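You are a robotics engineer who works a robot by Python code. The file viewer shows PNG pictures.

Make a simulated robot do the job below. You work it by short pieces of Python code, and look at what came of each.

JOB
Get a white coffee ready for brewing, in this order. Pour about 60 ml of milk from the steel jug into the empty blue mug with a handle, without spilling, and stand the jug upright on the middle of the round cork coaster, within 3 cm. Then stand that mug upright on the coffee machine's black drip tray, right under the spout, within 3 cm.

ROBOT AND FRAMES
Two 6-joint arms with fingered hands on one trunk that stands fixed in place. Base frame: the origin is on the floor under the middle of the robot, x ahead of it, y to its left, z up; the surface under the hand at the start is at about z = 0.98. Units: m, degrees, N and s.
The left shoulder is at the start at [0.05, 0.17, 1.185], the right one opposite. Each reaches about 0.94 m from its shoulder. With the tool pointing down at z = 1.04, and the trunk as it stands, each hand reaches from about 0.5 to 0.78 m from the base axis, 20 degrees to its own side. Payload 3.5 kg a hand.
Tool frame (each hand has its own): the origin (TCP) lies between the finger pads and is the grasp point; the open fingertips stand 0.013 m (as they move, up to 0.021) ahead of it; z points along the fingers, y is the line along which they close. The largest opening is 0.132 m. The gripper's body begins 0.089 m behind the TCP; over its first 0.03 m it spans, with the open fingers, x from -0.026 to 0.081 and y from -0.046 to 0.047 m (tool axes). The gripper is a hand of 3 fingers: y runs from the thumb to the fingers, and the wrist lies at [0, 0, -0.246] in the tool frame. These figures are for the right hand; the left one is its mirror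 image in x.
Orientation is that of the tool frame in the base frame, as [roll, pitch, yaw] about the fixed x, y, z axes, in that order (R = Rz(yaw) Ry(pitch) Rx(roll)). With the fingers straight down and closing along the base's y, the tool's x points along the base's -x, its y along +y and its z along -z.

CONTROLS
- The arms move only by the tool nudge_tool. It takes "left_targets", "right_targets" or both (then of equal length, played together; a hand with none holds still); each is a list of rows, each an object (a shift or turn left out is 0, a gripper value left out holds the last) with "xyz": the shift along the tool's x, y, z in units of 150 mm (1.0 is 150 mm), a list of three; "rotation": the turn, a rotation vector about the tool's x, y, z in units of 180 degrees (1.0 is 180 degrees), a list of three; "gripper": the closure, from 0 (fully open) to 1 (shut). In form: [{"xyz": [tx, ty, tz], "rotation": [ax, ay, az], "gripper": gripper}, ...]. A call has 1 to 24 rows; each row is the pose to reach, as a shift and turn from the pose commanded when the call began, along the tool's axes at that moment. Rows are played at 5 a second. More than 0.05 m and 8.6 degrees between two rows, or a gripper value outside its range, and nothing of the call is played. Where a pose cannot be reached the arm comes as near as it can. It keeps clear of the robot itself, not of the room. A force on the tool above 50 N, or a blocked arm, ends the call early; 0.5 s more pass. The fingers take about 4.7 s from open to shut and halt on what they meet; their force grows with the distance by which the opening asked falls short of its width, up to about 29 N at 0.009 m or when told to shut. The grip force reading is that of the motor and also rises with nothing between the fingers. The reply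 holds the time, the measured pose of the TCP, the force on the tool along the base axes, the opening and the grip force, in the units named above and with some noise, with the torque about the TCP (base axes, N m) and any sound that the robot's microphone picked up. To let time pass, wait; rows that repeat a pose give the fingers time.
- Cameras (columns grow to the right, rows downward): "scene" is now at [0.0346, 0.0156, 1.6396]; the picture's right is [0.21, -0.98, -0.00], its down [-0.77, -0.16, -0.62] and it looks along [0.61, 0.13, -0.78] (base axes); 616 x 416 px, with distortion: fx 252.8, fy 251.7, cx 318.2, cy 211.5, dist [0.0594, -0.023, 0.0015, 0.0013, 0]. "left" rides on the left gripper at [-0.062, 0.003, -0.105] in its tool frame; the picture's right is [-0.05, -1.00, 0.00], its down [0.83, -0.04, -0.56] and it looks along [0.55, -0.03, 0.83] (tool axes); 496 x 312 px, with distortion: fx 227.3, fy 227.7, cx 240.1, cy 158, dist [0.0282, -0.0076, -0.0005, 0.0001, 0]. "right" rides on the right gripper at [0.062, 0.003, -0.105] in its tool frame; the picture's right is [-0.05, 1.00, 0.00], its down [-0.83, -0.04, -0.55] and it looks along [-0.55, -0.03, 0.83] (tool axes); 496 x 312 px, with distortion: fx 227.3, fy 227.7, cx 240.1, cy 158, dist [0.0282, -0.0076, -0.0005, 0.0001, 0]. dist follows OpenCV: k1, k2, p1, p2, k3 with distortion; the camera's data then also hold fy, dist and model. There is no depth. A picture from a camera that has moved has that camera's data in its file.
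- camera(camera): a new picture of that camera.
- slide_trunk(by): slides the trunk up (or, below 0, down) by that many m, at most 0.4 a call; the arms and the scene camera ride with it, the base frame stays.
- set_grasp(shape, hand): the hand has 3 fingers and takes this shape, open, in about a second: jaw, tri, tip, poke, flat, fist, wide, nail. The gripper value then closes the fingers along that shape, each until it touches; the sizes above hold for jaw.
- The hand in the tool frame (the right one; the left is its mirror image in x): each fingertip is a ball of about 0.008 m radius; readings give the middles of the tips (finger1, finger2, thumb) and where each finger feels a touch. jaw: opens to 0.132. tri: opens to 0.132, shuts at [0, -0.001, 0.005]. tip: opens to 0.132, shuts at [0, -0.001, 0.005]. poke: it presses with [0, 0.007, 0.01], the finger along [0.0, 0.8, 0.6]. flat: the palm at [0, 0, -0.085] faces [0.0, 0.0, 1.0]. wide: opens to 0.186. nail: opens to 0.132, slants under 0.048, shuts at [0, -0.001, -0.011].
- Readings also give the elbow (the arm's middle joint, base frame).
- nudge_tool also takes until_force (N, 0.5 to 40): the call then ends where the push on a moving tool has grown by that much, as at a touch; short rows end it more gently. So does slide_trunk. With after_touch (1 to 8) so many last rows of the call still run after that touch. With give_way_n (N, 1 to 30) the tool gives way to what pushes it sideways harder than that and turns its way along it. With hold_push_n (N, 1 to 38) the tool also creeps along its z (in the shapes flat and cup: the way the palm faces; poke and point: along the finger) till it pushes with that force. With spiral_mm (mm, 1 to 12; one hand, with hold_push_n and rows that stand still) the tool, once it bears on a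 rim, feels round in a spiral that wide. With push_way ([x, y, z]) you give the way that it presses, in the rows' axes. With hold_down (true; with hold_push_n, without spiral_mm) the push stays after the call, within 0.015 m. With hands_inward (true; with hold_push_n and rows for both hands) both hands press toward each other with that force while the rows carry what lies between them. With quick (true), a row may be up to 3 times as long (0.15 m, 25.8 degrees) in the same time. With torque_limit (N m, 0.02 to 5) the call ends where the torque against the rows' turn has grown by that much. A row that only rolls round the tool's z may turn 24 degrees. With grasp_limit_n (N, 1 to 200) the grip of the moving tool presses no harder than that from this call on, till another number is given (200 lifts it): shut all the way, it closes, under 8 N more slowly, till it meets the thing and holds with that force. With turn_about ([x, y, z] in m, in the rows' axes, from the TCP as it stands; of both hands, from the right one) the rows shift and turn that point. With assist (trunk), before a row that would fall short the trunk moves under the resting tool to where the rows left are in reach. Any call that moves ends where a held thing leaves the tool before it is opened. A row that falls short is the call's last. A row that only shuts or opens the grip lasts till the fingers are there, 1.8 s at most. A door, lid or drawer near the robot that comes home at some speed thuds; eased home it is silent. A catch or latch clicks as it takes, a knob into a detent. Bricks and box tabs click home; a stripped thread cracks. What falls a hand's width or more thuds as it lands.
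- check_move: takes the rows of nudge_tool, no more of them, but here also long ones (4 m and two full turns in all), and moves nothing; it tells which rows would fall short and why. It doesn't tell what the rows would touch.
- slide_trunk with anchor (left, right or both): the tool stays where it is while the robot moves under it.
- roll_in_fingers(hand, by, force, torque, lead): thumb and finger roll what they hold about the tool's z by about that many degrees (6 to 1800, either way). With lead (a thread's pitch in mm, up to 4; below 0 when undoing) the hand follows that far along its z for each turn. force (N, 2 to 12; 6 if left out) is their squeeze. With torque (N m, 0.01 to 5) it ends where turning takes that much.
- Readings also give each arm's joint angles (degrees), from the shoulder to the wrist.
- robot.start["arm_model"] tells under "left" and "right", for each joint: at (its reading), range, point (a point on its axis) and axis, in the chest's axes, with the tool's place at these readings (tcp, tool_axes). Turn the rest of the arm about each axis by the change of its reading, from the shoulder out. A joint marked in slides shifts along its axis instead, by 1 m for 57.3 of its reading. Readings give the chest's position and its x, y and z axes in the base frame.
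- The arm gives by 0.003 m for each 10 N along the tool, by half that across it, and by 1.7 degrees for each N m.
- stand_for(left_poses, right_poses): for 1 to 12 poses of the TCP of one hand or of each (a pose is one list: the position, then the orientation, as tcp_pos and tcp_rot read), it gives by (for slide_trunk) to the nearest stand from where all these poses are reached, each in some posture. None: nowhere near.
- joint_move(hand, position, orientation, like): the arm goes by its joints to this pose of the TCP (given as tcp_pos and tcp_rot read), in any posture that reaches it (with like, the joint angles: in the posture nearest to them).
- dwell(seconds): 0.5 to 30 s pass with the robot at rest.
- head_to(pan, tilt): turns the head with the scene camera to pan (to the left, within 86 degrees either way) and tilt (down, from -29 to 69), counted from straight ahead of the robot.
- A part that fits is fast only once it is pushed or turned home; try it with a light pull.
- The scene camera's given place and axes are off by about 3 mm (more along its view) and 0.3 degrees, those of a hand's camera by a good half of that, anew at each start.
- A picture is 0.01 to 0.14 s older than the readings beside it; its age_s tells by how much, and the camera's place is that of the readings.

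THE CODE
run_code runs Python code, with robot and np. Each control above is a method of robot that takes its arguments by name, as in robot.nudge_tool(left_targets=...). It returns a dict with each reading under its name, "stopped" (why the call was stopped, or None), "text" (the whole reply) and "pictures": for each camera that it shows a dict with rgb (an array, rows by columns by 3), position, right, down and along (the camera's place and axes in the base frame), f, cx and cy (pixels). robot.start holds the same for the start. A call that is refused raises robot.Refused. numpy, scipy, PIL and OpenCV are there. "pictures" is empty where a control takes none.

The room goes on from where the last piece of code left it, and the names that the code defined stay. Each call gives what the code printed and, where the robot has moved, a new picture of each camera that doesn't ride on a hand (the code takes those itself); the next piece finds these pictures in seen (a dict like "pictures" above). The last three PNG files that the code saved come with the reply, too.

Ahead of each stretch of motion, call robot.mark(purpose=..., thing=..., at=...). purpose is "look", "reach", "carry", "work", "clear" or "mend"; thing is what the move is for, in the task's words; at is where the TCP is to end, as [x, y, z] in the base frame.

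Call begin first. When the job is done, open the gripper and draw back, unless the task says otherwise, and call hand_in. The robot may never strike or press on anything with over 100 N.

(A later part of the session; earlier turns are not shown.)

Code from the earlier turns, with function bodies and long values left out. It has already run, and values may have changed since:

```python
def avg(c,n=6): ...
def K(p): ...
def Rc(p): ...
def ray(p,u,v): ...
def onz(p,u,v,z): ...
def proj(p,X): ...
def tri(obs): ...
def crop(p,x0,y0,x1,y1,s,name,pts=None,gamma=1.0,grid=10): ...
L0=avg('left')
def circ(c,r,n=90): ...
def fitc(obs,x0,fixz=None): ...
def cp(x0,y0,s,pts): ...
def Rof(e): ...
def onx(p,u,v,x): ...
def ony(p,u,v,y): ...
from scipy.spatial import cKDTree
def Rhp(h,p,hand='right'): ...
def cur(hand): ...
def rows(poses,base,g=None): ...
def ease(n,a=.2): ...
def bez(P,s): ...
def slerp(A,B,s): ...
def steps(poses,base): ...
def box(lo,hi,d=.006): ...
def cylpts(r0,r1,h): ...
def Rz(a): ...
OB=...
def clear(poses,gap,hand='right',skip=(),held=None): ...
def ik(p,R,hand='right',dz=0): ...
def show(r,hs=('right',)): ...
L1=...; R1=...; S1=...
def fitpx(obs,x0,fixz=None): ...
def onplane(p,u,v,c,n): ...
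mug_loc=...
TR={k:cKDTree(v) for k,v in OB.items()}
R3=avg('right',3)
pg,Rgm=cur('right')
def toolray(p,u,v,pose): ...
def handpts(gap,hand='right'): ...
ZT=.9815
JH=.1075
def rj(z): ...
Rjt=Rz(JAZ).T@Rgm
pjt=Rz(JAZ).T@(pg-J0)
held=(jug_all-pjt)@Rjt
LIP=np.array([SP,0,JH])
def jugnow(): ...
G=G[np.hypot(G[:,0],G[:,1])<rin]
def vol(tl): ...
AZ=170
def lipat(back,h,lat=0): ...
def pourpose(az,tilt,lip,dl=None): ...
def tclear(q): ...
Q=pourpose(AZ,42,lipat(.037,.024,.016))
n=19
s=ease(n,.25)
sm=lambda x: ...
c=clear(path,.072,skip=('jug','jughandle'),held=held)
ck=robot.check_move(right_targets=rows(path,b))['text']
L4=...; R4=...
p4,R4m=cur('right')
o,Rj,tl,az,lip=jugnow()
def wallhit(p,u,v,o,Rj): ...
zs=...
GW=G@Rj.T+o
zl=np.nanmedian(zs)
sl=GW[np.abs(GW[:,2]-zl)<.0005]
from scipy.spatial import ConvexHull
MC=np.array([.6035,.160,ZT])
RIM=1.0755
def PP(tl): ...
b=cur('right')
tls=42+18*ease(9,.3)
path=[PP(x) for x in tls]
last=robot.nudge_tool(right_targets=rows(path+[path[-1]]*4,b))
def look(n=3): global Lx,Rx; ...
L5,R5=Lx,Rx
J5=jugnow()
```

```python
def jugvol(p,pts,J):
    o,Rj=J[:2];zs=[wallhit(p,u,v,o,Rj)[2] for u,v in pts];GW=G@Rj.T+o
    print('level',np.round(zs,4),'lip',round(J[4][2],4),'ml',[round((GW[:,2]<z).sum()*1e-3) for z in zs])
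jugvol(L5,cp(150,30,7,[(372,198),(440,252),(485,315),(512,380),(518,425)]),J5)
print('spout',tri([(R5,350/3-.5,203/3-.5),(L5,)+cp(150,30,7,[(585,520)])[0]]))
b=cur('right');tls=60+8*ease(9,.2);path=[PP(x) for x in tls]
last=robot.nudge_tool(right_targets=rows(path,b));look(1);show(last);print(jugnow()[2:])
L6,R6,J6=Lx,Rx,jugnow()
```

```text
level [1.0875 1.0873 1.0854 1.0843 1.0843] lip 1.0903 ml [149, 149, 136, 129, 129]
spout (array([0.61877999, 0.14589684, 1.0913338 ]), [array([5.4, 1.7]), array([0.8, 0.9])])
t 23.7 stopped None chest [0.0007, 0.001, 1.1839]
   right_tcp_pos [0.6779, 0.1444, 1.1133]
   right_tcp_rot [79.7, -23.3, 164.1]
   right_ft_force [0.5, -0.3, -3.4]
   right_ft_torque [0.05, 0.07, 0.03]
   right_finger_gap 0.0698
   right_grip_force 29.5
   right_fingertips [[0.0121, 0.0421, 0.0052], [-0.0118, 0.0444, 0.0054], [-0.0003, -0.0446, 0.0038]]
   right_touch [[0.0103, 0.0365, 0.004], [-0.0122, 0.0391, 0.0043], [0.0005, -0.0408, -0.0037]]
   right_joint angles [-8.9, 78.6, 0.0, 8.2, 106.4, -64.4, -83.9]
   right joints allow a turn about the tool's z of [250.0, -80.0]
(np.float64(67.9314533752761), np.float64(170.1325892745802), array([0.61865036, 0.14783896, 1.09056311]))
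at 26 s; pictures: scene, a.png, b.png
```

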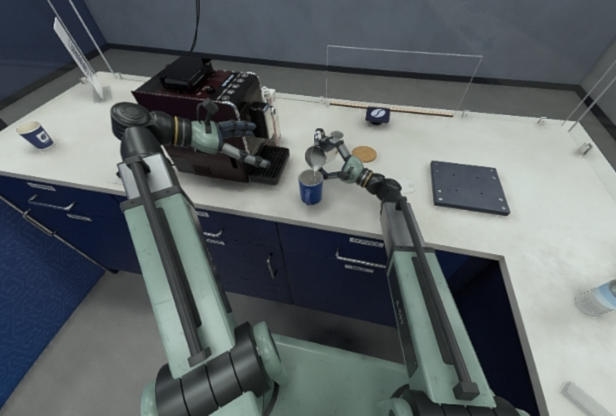

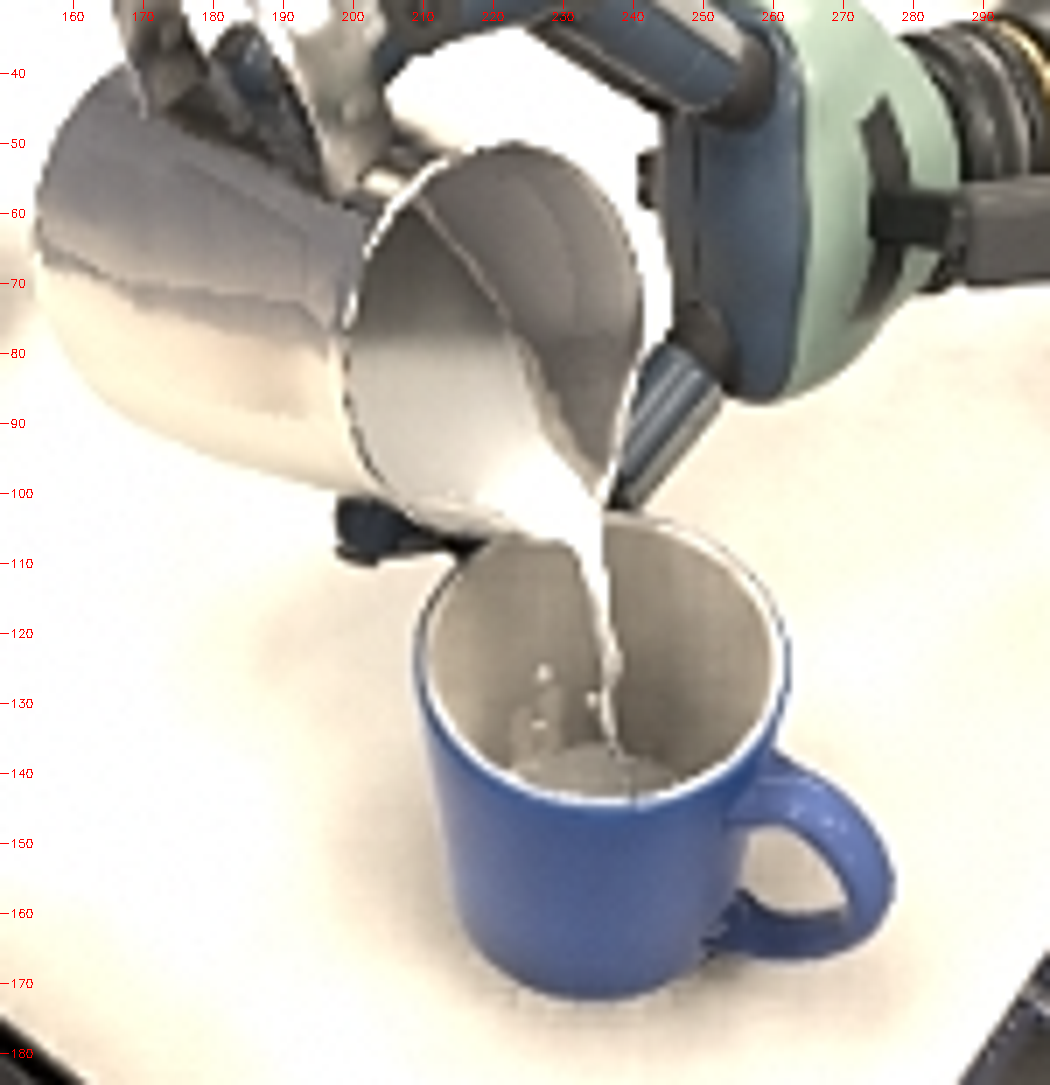

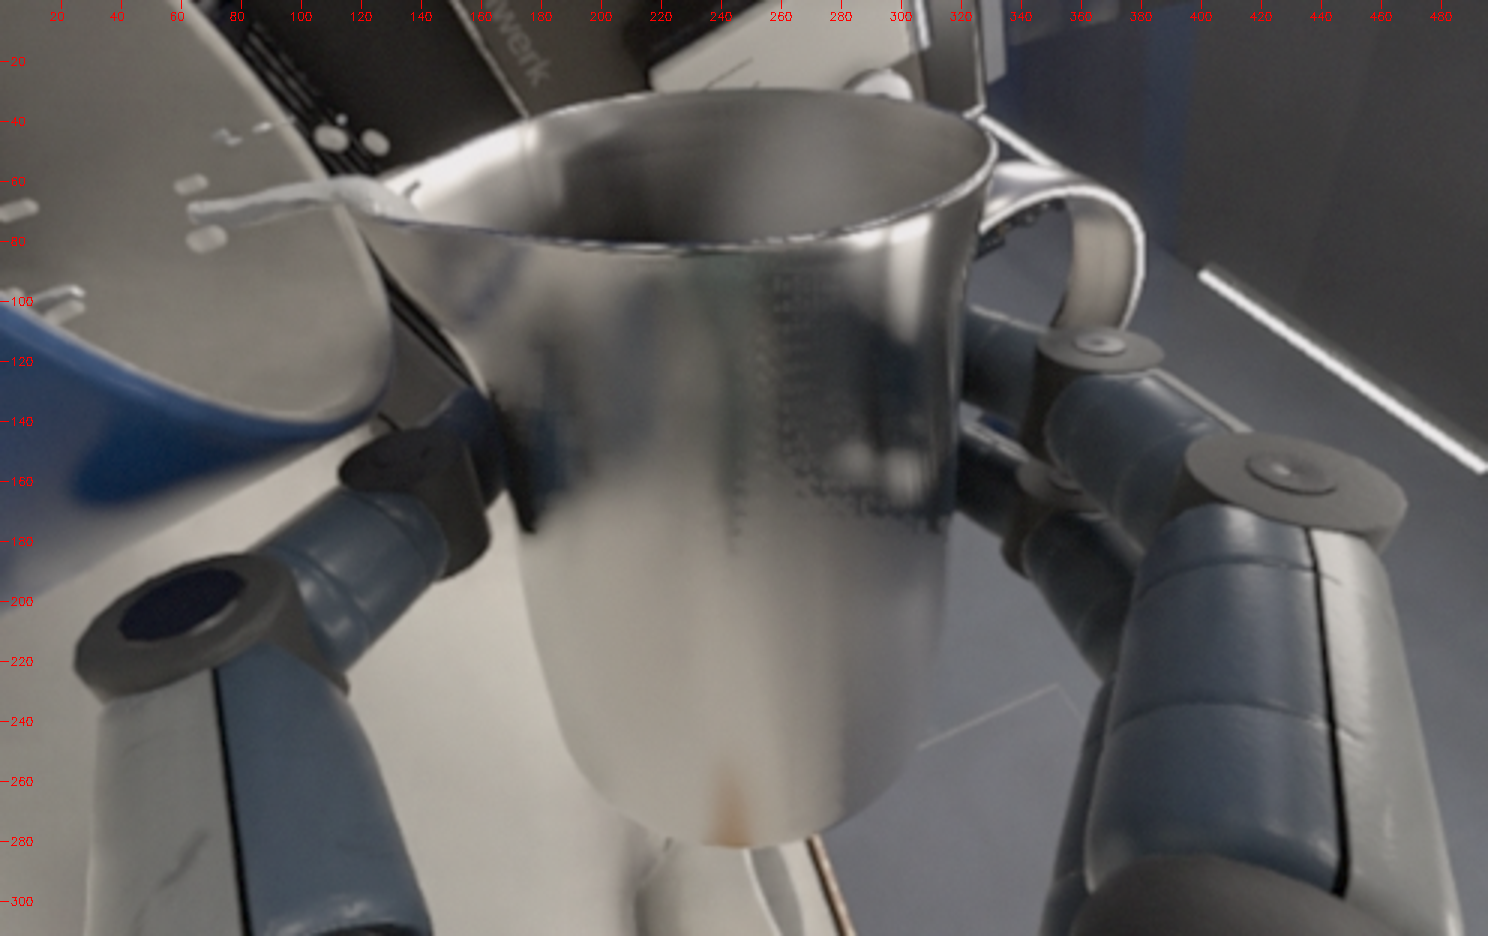

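```python
from scipy.ndimage import map_coordinates, gaussian_filter1d
Lx=avg('left',1);Rx=avg('right',1);L7,R7=Lx,Rx
def samp(p,uv): return map_coordinates(p['rgb'].astype(float).mean(2),[uv[:,1],uv[:,0]],order=3)
def rimfit(p):
    # inner rim edge, near and side arcs, to cancel camera pose noise
    c=np.array([.604,.160,1.075]);pts=[]
    a0=np.arctan2(*(p['position']-c)[[1,0]])
    for a in a0+np.radians(np.linspace(-135,135,28)):
        rs=np.linspace(.031,.039,81);uv=proj(p,c+np.outer(rs,[np.cos(a),np.sin(a),0]));g=np.gradient(samp(p,uv));pts.append(uv[np.argmax(g)])
    return fitpx([(p,pts)],[.604,.16,1.075,.036],1.075)[0]
def level(p,rin=.034,name=None):
    x=rimfit(p);c=np.array([x[0],x[1],0]);a0=np.arctan2(*(c-p['position'])[[1,0]])
    a=a0+np.radians(np.linspace(-35,35,41));zs=np.arange(.983,1.03,.0002)
    pr=np.array([samp(p,proj(p,c+np.c_[rin*np.cos(a),rin*np.sin(a),np.full(len(a),z)])) for z in zs])
    g=np.median(np.gradient(gaussian_filter1d(pr,3,axis=0),axis=0),1);g[zs<.985]=0
    return x,round(zs[np.argmin(g)],4),round(g.min(),2)
for p in(L1,L4,L5,L6,L7): print(level(p))
crop(Lx,190,45,285,155,10,'a.png');crop(Rx,0,0,250,200,4,'b.png',grid=20,gamma=.7)
```

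```text
(array([0.6039, 0.1603, 1.0756, 0.0359]), np.float64(0.9868), np.float64(-1.17))
(array([0.6039, 0.1603, 1.0749, 0.036 ]), np.float64(0.987), np.float64(-1.36))
(array([0.6038, 0.1604, 1.075 , 0.036 ]), np.float64(0.9876), np.float64(-0.71))
(array([0.604 , 0.1602, 4.8068, 0.036 ]), np.float64(0.9906), np.float64(-1.43))
(array([0.604 , 0.1602, 1.075 , 0.036 ]), np.float64(0.994), np.float64(-1.67))
at 29 s; pictures: a.png, b.png
```

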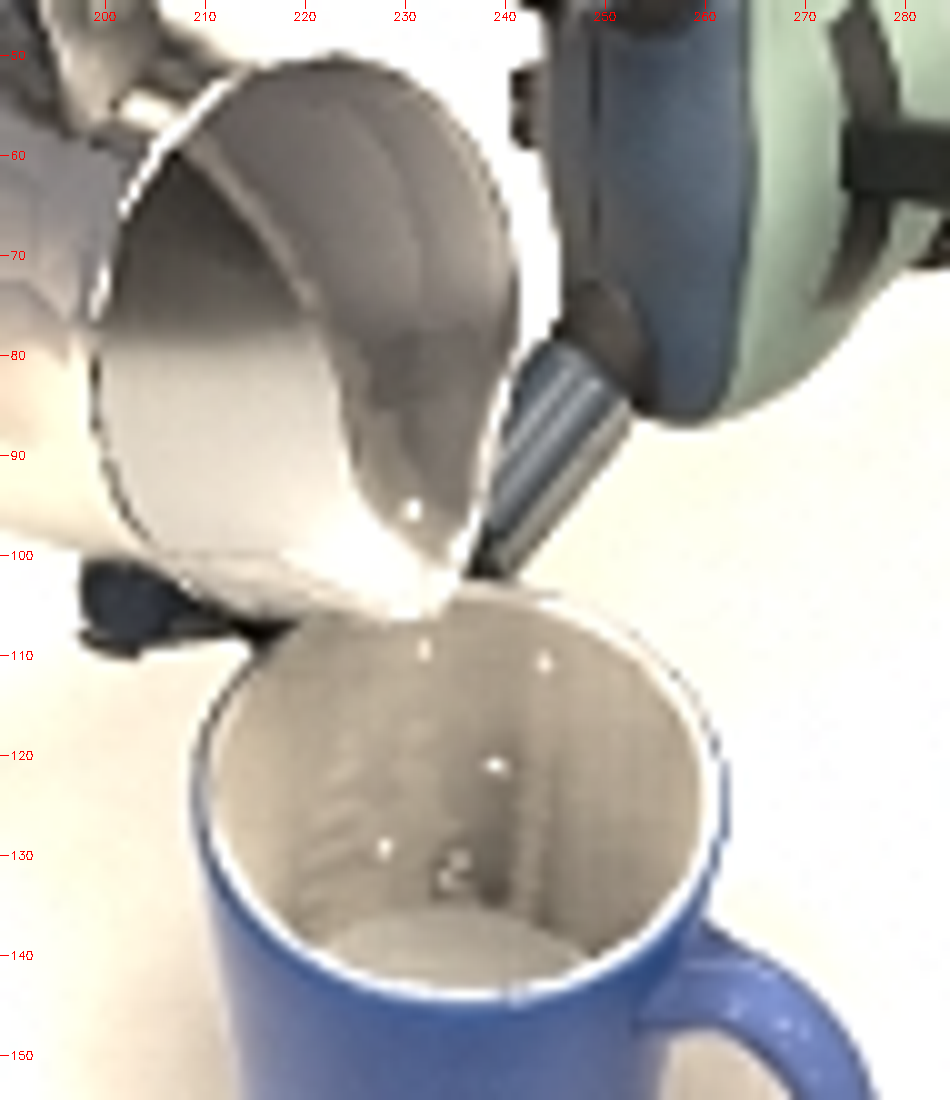

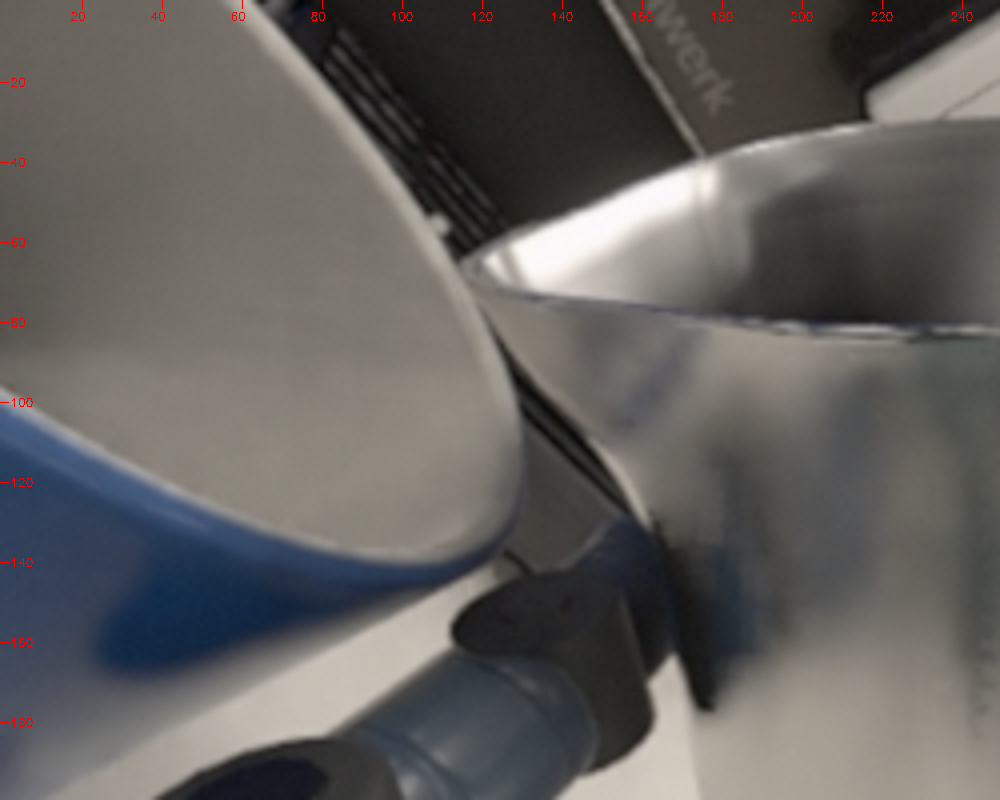

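```python
def PP(tl):
    return pourpose(AZ,tl,lipat(np.interp(tl,[42,52,60,68,72,80],[.036,.027,.0195,.0172,.016,.016]),np.interp(tl,[42,60,68,72],[.025,.016,.0145,.011]),np.interp(tl,[42,60,70],[.015,.011,.008])))
b=cur('right');tls=68+4.3*ease(5,.2);path=[PP(x) for x in tls]
last=robot.nudge_tool(right_targets=rows(path+[path[-1]]*17,b));show(last);J8=jugnow();print(J8[2:])
last=robot.dwell(seconds=3);print(last['right_mean force'],jugnow()[2:])
L8=avg('left',3);R8=avg('right',1);print(level(L8),vol(68),vol(72.3))
crop(L8,190,45,285,155,10,'a.png');crop(R8,0,0,496,312,3,'b.png',grid=20,gamma=.7)
```

```text
t 33.6 stopped None chest [0.0007, 0.001, 1.1839]
   right_tcp_pos [0.6762, 0.1459, 1.1137]
   right_tcp_rot [79.4, -18.7, 164.1]
   right_ft_force [-1.1, -0.2, -2.7]
   right_mean force [-0.04, 0.02, -3.1]
   right_ft_torque [0.02, 0.05, 0.02]
   right_finger_gap 0.0698
   right_grip_force 29.0
   right_fingertips [[0.0121, 0.0421, 0.0052], [-0.0118, 0.0444, 0.0054], [-0.0003, -0.0446, 0.0038]]
   right_touch [[0.0113, 0.0367, 0.0045], [-0.0117, 0.0391, 0.005], [0.0002, -0.0396, -0.0039]]
   right_joint angles [-9.0, 78.4, 0.0, 8.3, 107.0, -65.0, -88.9]
   right joints allow a turn about the tool's z of [260.0, -80.0]
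(np.float64(72.53573000239349), np.float64(169.95392423930477), array([0.6189257 , 0.14901488, 1.08632729]))
[-0.05, -0.12, -2.83] (np.float64(72.53573000239349), np.float64(169.95392423930477), array([0.6189257 , 0.14901488, 1.08632729]))
(array([0.6044, 0.1598, 1.0752, 0.0364]), np.float64(1.0052), np.float64(-2.46)) 100.757 69.48
at 37 s; pictures: scene, a.png, b.png
```

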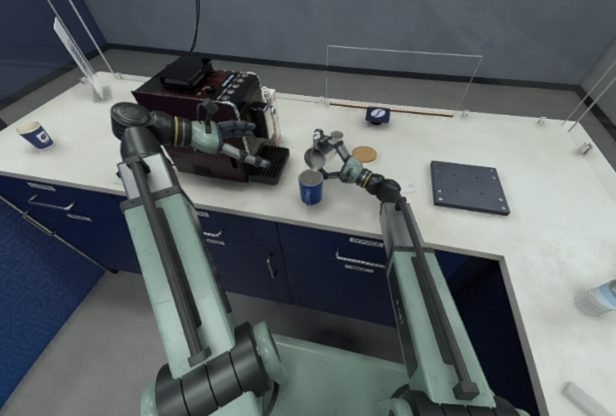

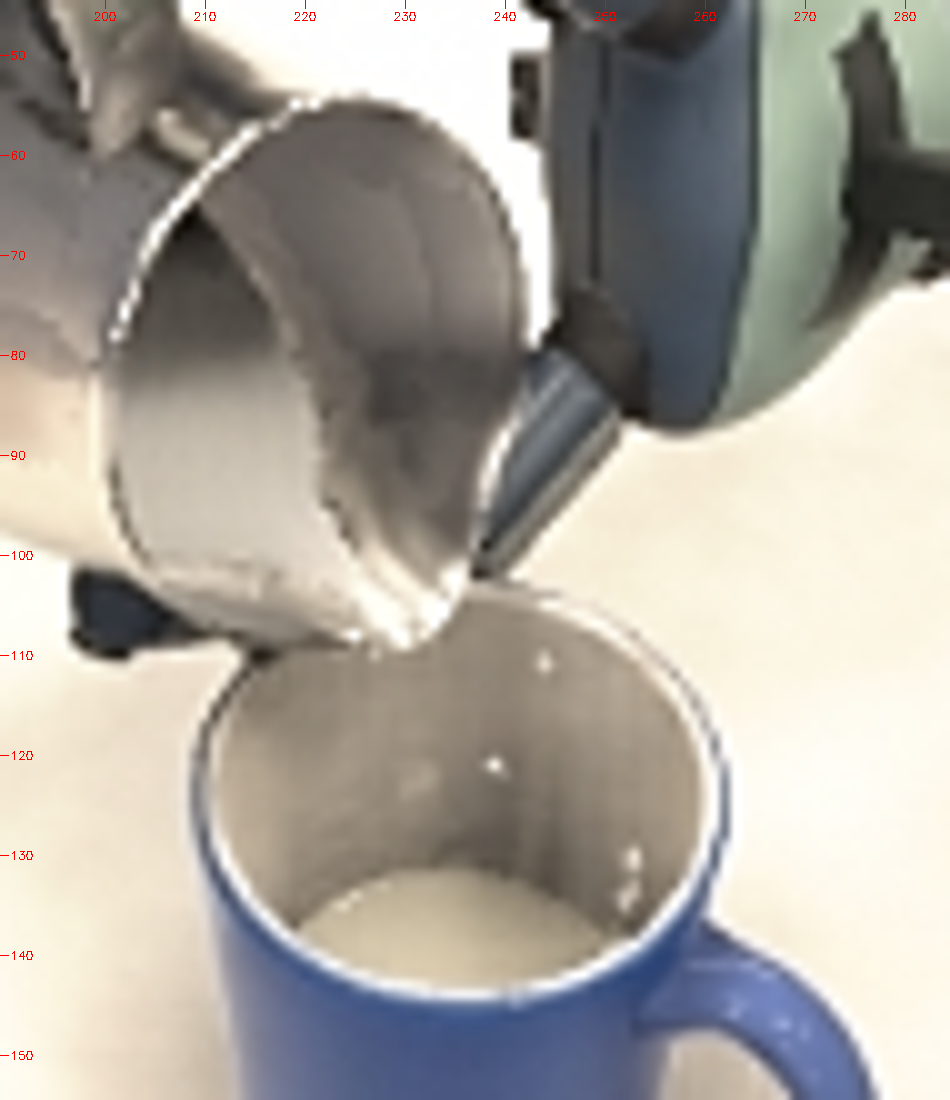

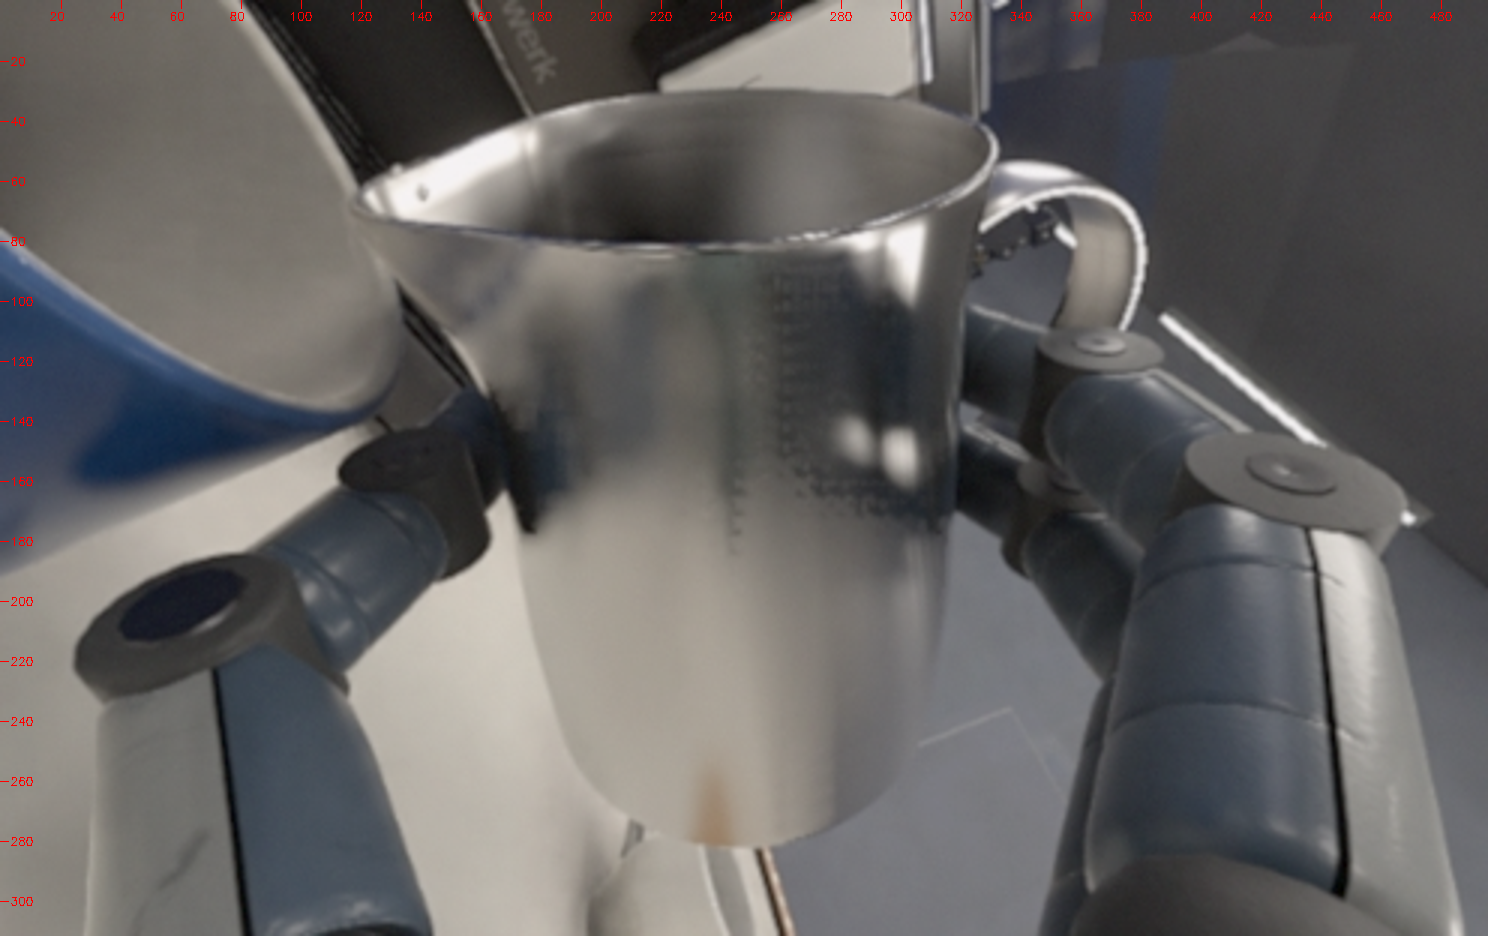

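```python
CO=np.array([.8732,.0048,.9855])
print('cup',fitpx([(R1,cp(0,0,3,[(1027,110),(1090,98),(1150,112),(1088,126)])),(L1,cp(0,0,3,[(342,155),(392,123),(434,148),(385,179)]))],[.913,.125,1.04,.03]))
def jugup(az,o):
    Rj=Rz(az);return np.array(o)+Rj@pjt,Rj@Rjt
b=cur('right');Qc=jugup(158,CO+[0,0,.008]);print(ik(*Qc))
p1=[PP(x) for x in(70.5,66.5,61.5,56,50.5,45)]
p1=[(p+[0,0,.0012*i],R) for i,(p,R) in enumerate(p1)]
A=p1[-1];n=18;v=np.interp(np.arange(n),[0,4,11,17],[.6,1,1,.15]);s=np.cumsum(v)/v.sum()
p2=[(bez([A[0],A[0]+[.06,-.035,-.005],Qc[0]+[-.02,.012,.05],Qc[0]],u),slerp(A[1],Qc[1],1-(1-min(1,(i+1)/13))**1.6)) for i,u in enumerate(s)]
path=p1+p2
c=clear(path,.072,skip=('jug','jughandle'),held=held);print(steps(path,b),c,[tclear(q) for q in path[:10]])
print([float(round((held@q[1].T+q[0])[:,2].min()-ZT,3)) for q in path])
ck=robot.check_move(right_targets=rows(path,b))['text'];print(ck[:60])
if 'every row' in ck and c['cup'][0]>.015 and c['plate'][0]>.015 and min(min(tclear(q)) for q in path)>.004:
    robot.mark(purpose='carry',thing='steel jug to the round cork coaster',at=jugup(158,CO)[0].tolist())
    last=robot.nudge_tool(right_targets=rows(path,b));show(last);print(jugnow()[0],jugnow()[2])
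    L9=avg('left');R9=avg('right',2);S9=avg('scene');print(level(L9))
    crop(L9,110,0,300,185,6,'a.png')
    crop(R9,0,0,496,312,3,'b.png',grid=20,pts=proj(R9,circ(CO,.0504,60)))
    crop(S9,280,110,400,215,9,'c.png')
```

```text
cup (array([0.8993, 0.1222, 1.0365, 0.0298]), array([ 0.5, -0. ,  0. ,  0.5, -0.1,  0.2, -0.3, -0.7]))
{'L': np.float64(0.667), 'yaw': 0, 'pit': -9, 'roll': 91, 'bend': 48}
(np.float64(0.0192), np.float64(5.89)) {'mug': (0.0046, 'thumb', 2), 'machine': (0.1211, 'held', 5), 'plate': (0.0538, 'wrist', 23), 'cup': (0.0409, 'held', 15), 'counter': (0.012, 'held', 23)} [(0.0066, 0.009), (0.0062, 0.0112), (0.0056, 0.0118), (0.0069, 0.0143), (0.0087, 0.0182), (0.0102, 0.0223), (0.0138, 0.0301), (0.0197, 0.0401), (0.0282, 0.0526), (0.0401, 0.0678)]
[0.071, 0.067, 0.061, 0.056, 0.051, 0.048, 0.046, 0.045, 0.045, 0.045, 0.046, 0.046, 0.047, 0.047, 0.046, 0.044, 0.041, 0.037, 0.031, 0.026, 0.021, 0.017, 0.014, 0.012]
every row is in reach
right fingertips at the last pose, as 
t 42.4 stopped None chest [0.0002, -0.0006, 1.1842]
   right_tcp_pos [0.8738, 0.0056, 1.0547]
   right_tcp_rot [-178.4, -84.2, 45.8]
   right_ft_force [0.2, -0.1, -2.5]
   right_ft_torque [0.01, 0.0, -0.01]
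   right_finger_gap 0.0698
   right_grip_force 29.2
   right_fingertips [[0.0121, 0.0421, 0.0052], [-0.0118, 0.0444, 0.0054], [-0.0005, -0.0435, 0.004]]
   right_touch [[0.0109, 0.0371, 0.004], [-0.0119, 0.0386, 0.0056], [0.0006, -0.0406, -0.0043]]
   right_joint angles [0.4, 80.9, 0.0, 14.0, 90.5, -47.5, -6.9]
   right joints allow a turn about the tool's z of [180.0, -160.0]
[0.87337338 0.00492994 0.99330107] 0.11667582508032912
(array([0.605 , 0.1587, 1.075 , 0.0365]), np.float64(1.0052), np.float64(-3.43))
at 42 s; pictures: scene, a.png, b.png, c.png
```

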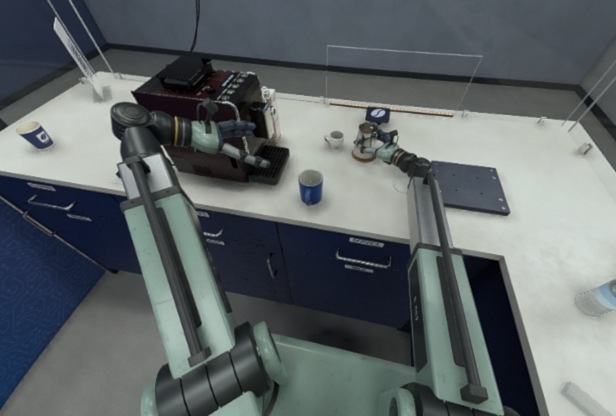

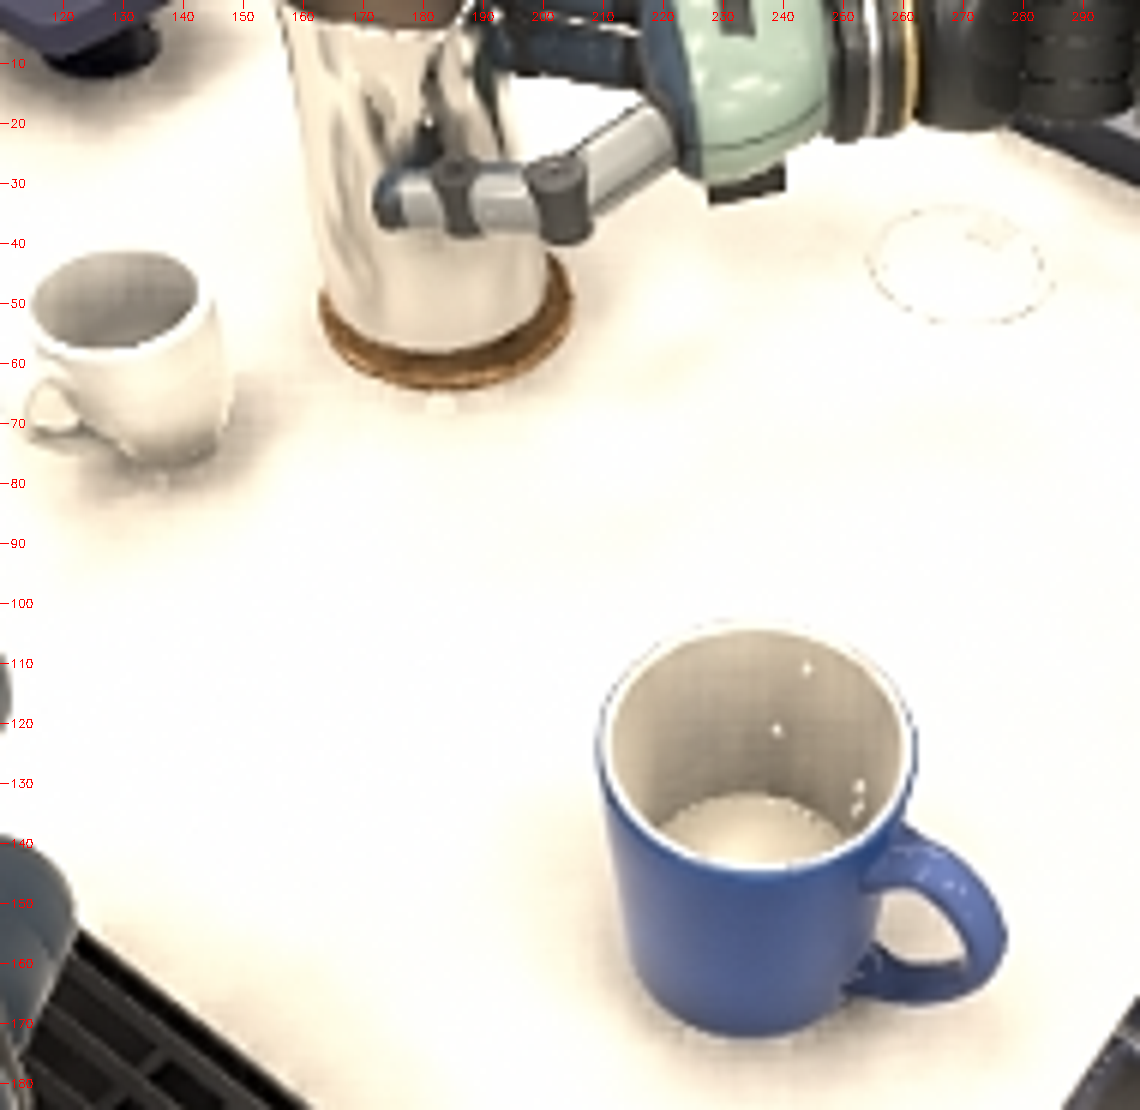

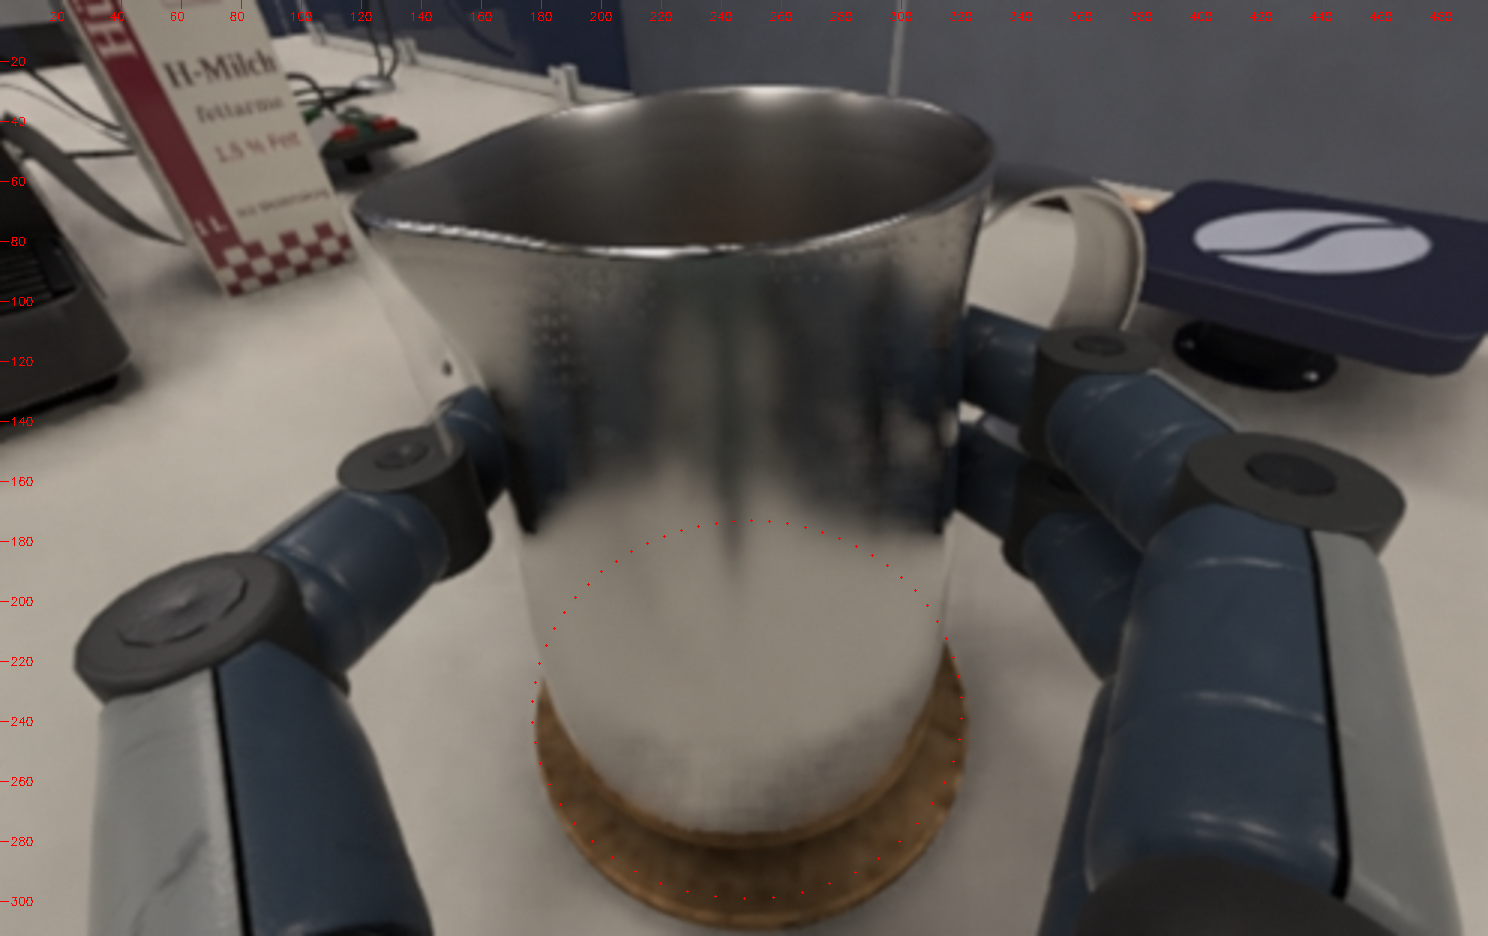

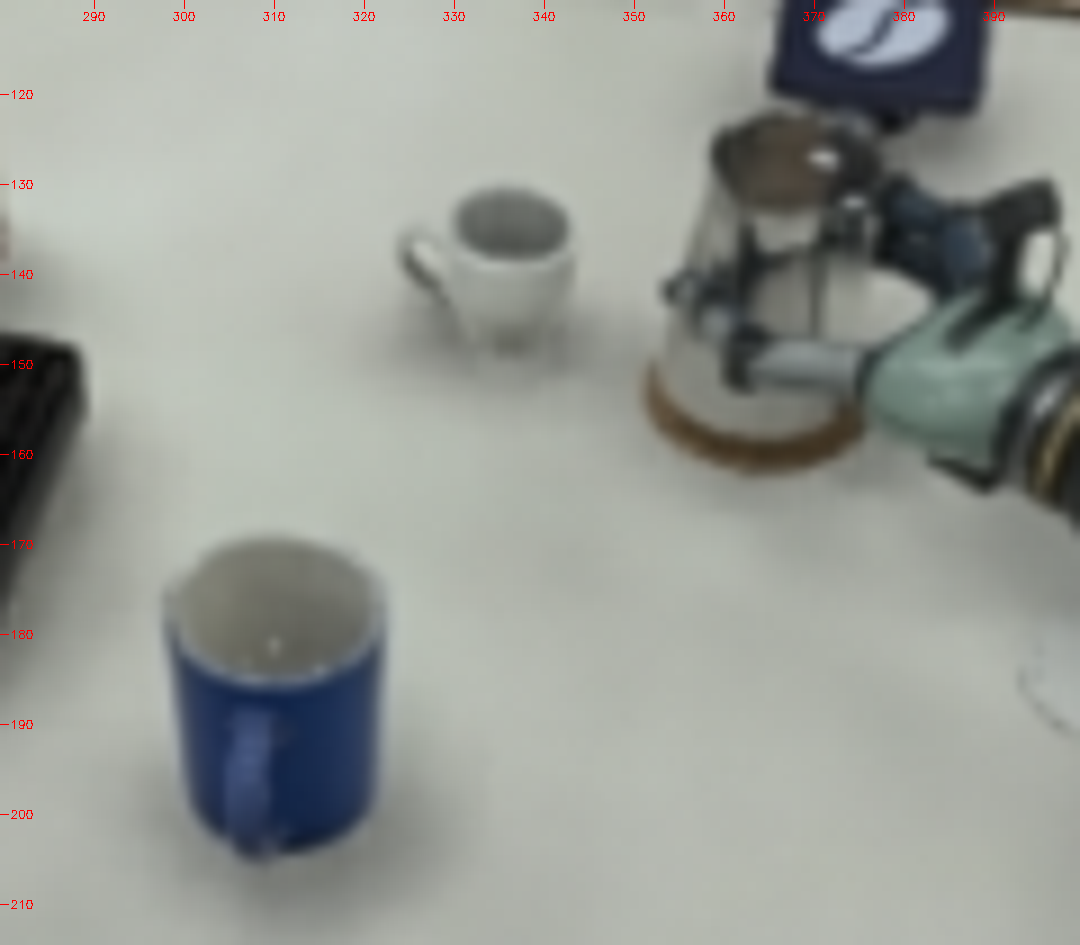

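```python
b=cur('right');hz=b[1][:,2]*[1,1,0]
path=[(b[0]-.003*hz*min(1,(i+1)/2)+[0,0,-.002*(i+1)],b[1]) for i in range(7)]
last=robot.nudge_tool(right_targets=rows(path,b),until_force=3);show(last);print(jugnow()[0],jugnow()[2])
Rx=avg('right',1);crop(Rx,0,0,496,312,2,'b.png',grid=20)
# machine views for the next step
crop(R5,130,0,340,50,6,'a.png',gamma=.5);crop(R4,120,0,340,50,6,'c.png',gamma=.5)
```

```text
t 44.2 stopped stopped in row 6 (right hand): the force on the tool changed by as much as was asked; the commanded pose now lies on the row's line, as far along as the tool got chest [-0.0001, -0.0007, 1.1842]
   right_tcp_pos [0.8709, 0.0032, 1.0472]
   right_tcp_rot [-179.1, -84.2, 46.5]
   right_ft_force [-0.6, -1.2, -0.3]
   right_ft_torque [0.0, 0.0, 0.03]
   right_finger_gap 0.0698
   right_grip_force 29.5
   right_fingertips [[0.0121, 0.0421, 0.0052], [-0.0118, 0.0444, 0.0054], [-0.0005, -0.0435, 0.004]]
   right_touch [[0.011, 0.0377, 0.004], [-0.0121, 0.0393, 0.0055], [0.0009, -0.04, -0.0036]]
   right_joint angles [0.6, 80.3, 0.0, 14.0, 91.0, -47.6, -7.8]
   right joints allow a turn about the tool's z of [180.0, -160.0]
   stopped in row 6 (right hand) the force on the tool changed by as much as was asked; the commanded pose now lies on the row's line, as far along as the tool got
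[0.87052809 0.0024774  0.98580131] 0.10050059148556216
at 44 s; pictures: scene, b.png, a.png, c.png
```

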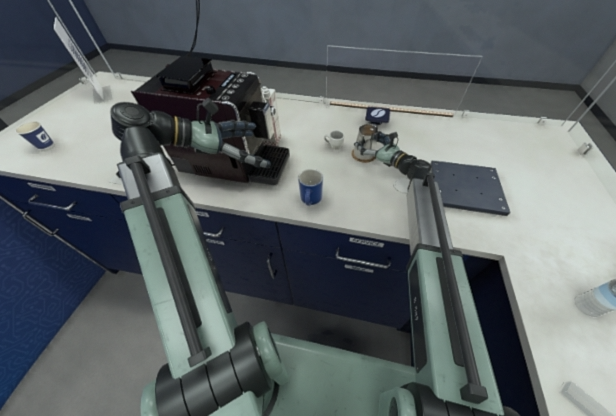

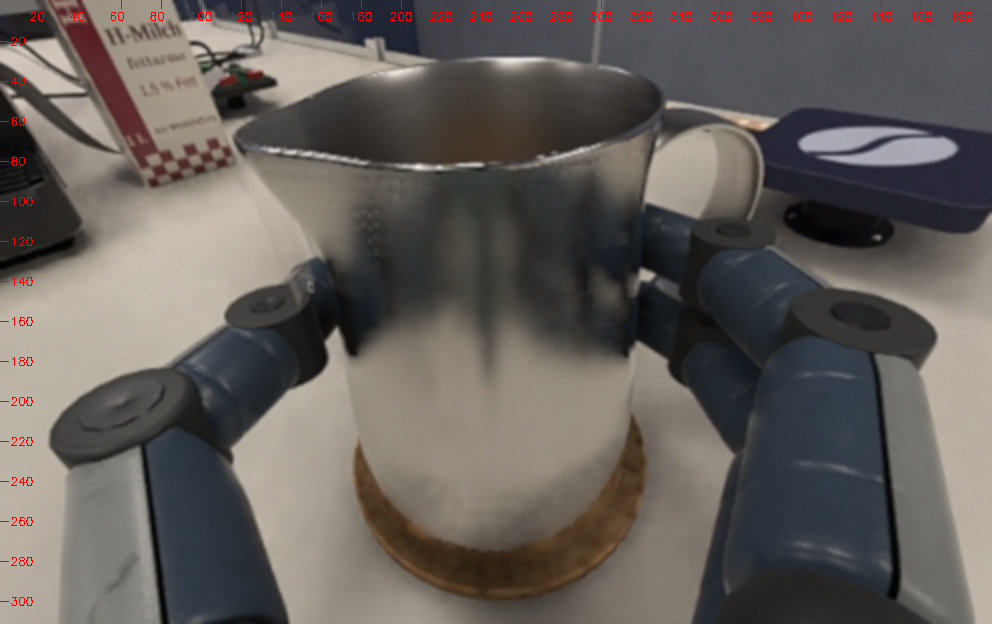

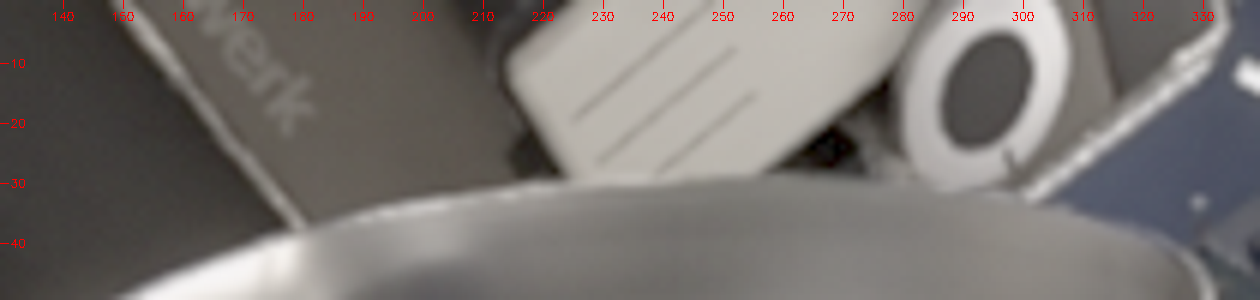

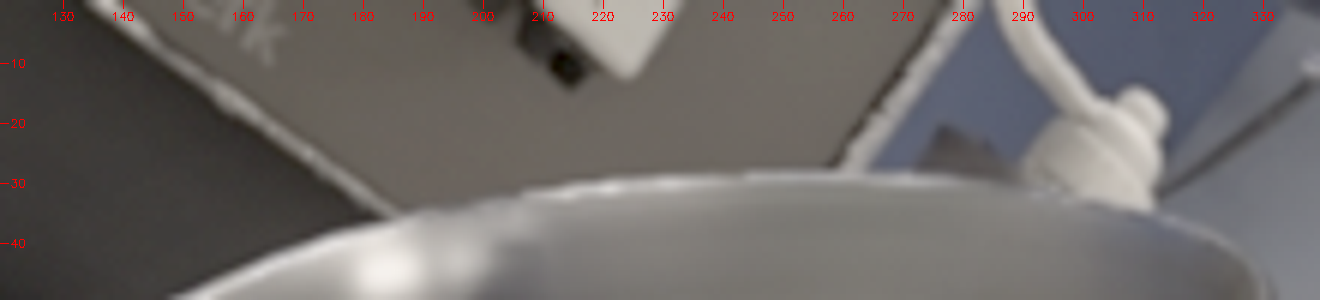

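```python
print('BL',tri([(R5,214.0,11),(R6,216.3,24.5),(R8,219.3,27),(S1,267.8,138.3)]))
print('BR',tri([(R4,224,13.3),(S1,272.5,129.5)]))
print('TL',tri([(R6,304,17),(R8,307,27.5),(S1,263,111)]))
for y in(.32,.33,.34,.35,.36): print(y,'BR',np.round(ony(R4,224,13.3,y),3),'noz',np.round(ony(R4,205.5,7,y),3),np.round(ony(R4,214.5,14.5,y),3),np.round(ony(R5,214.5,25.5,y),3))
print('tray corner',tri([(L1,505/3,580/3),(S1,276.5,178)]))
print('tray front top',[np.round(onz(L1,u/3,v/3,z),3).tolist() for z in(1.01,1.02,1.03) for u,v in[(372,467),(495,565)]])
print('tray front top L0',[np.round(onz(L0,u,v,z),3).tolist() for z in(1.01,1.02,1.03) for u,v in[(51,0),(84,97)]])
print('tray S',[np.round(onz(S1,u,v,1.02),3).tolist() for u,v in[(288,149),(276.5,178),(250,175),(265,145)]])
print('panel edge',[[np.round(ony(p,u,v,y),3).tolist() for p,u,v in[(R4,135,0),(R4,185,36),(R5,149,0),(S1,251,161),(S1,262,141)]] for y in(.37,.38,.39)])
print('wand',tri([(R4,301,26),(S1,266,94)]))
crop(S9,235,80,300,190,10,'a.png',gamma=.5)
```

```text
BL (array([0.68740399, 0.3227188 , 1.13906804]), [array([1.8, 0.5]), array([-0.6, -0.5]), array([-0. ,  0.2]), array([-0.1,  0.3])])
BR (array([0.73032341, 0.32187967, 1.14014524]), [array([ 4.3, -0.8]), array([-0.5,  1.3])])
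TL (array([0.72306299, 0.32406319, 1.22782787]), [array([-5.4, -3.8]), array([-6.4, -3.8]), array([ 3.4, -4. ])])
0.32 BR [0.726 0.32  1.137] noz [0.707 0.32  1.129] [0.718 0.32  1.13 ] [0.696 0.32  1.13 ]
0.33 BR [0.73  0.33  1.137] noz [0.71  0.33  1.129] [0.722 0.33  1.13 ] [0.7   0.33  1.131]
0.34 BR [0.734 0.34  1.137] noz [0.713 0.34  1.129] [0.726 0.34  1.129] [0.704 0.34  1.131]
0.35 BR [0.738 0.35  1.137] noz [0.716 0.35  1.129] [0.729 0.35  1.129] [0.708 0.35  1.131]
0.36 BR [0.742 0.36  1.137] noz [0.72  0.36  1.129] [0.733 0.36  1.129] [0.712 0.36  1.131]
tray corner (array([0.62773272, 0.29032368, 1.02372991]), [array([-0.1, -0.8]), array([-0.2,  0.2])])
tray front top [[0.736, 0.286, 1.01], [0.643, 0.287, 1.01], [0.729, 0.287, 1.02], [0.638, 0.288, 1.02], [0.721, 0.289, 1.03], [0.633, 0.289, 1.03]]
tray front top L0 [[0.738, 0.297, 1.01], [0.675, 0.297, 1.01], [0.739, 0.29, 1.02], [0.678, 0.29, 1.02], [0.739, 0.283, 1.03], [0.682, 0.283, 1.03]]
tray S [[0.796, 0.297, 1.02], [0.632, 0.291, 1.02], [0.627, 0.387, 1.02], [0.801, 0.392, 1.02]]
panel edge [[[0.657, 0.37, 1.087], [0.719, 0.37, 1.087], [0.652, 0.37, 1.088], [0.63, 0.37, 1.084], [0.738, 0.37, 1.087]], [[0.658, 0.38, 1.086], [0.722, 0.38, 1.086], [0.654, 0.38, 1.086], [0.647, 0.38, 1.069], [0.758, 0.38, 1.071]], [[0.659, 0.39, 1.084], [0.725, 0.39, 1.084], [0.656, 0.39, 1.085], [0.664, 0.39, 1.053], [0.778, 0.39, 1.055]]]
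wand (array([0.85659591, 0.37727653, 1.19592249]), [array([ 0.5, -0. ]), array([-0.1,  0.1])])
at 44 s; pictures: a.png
```

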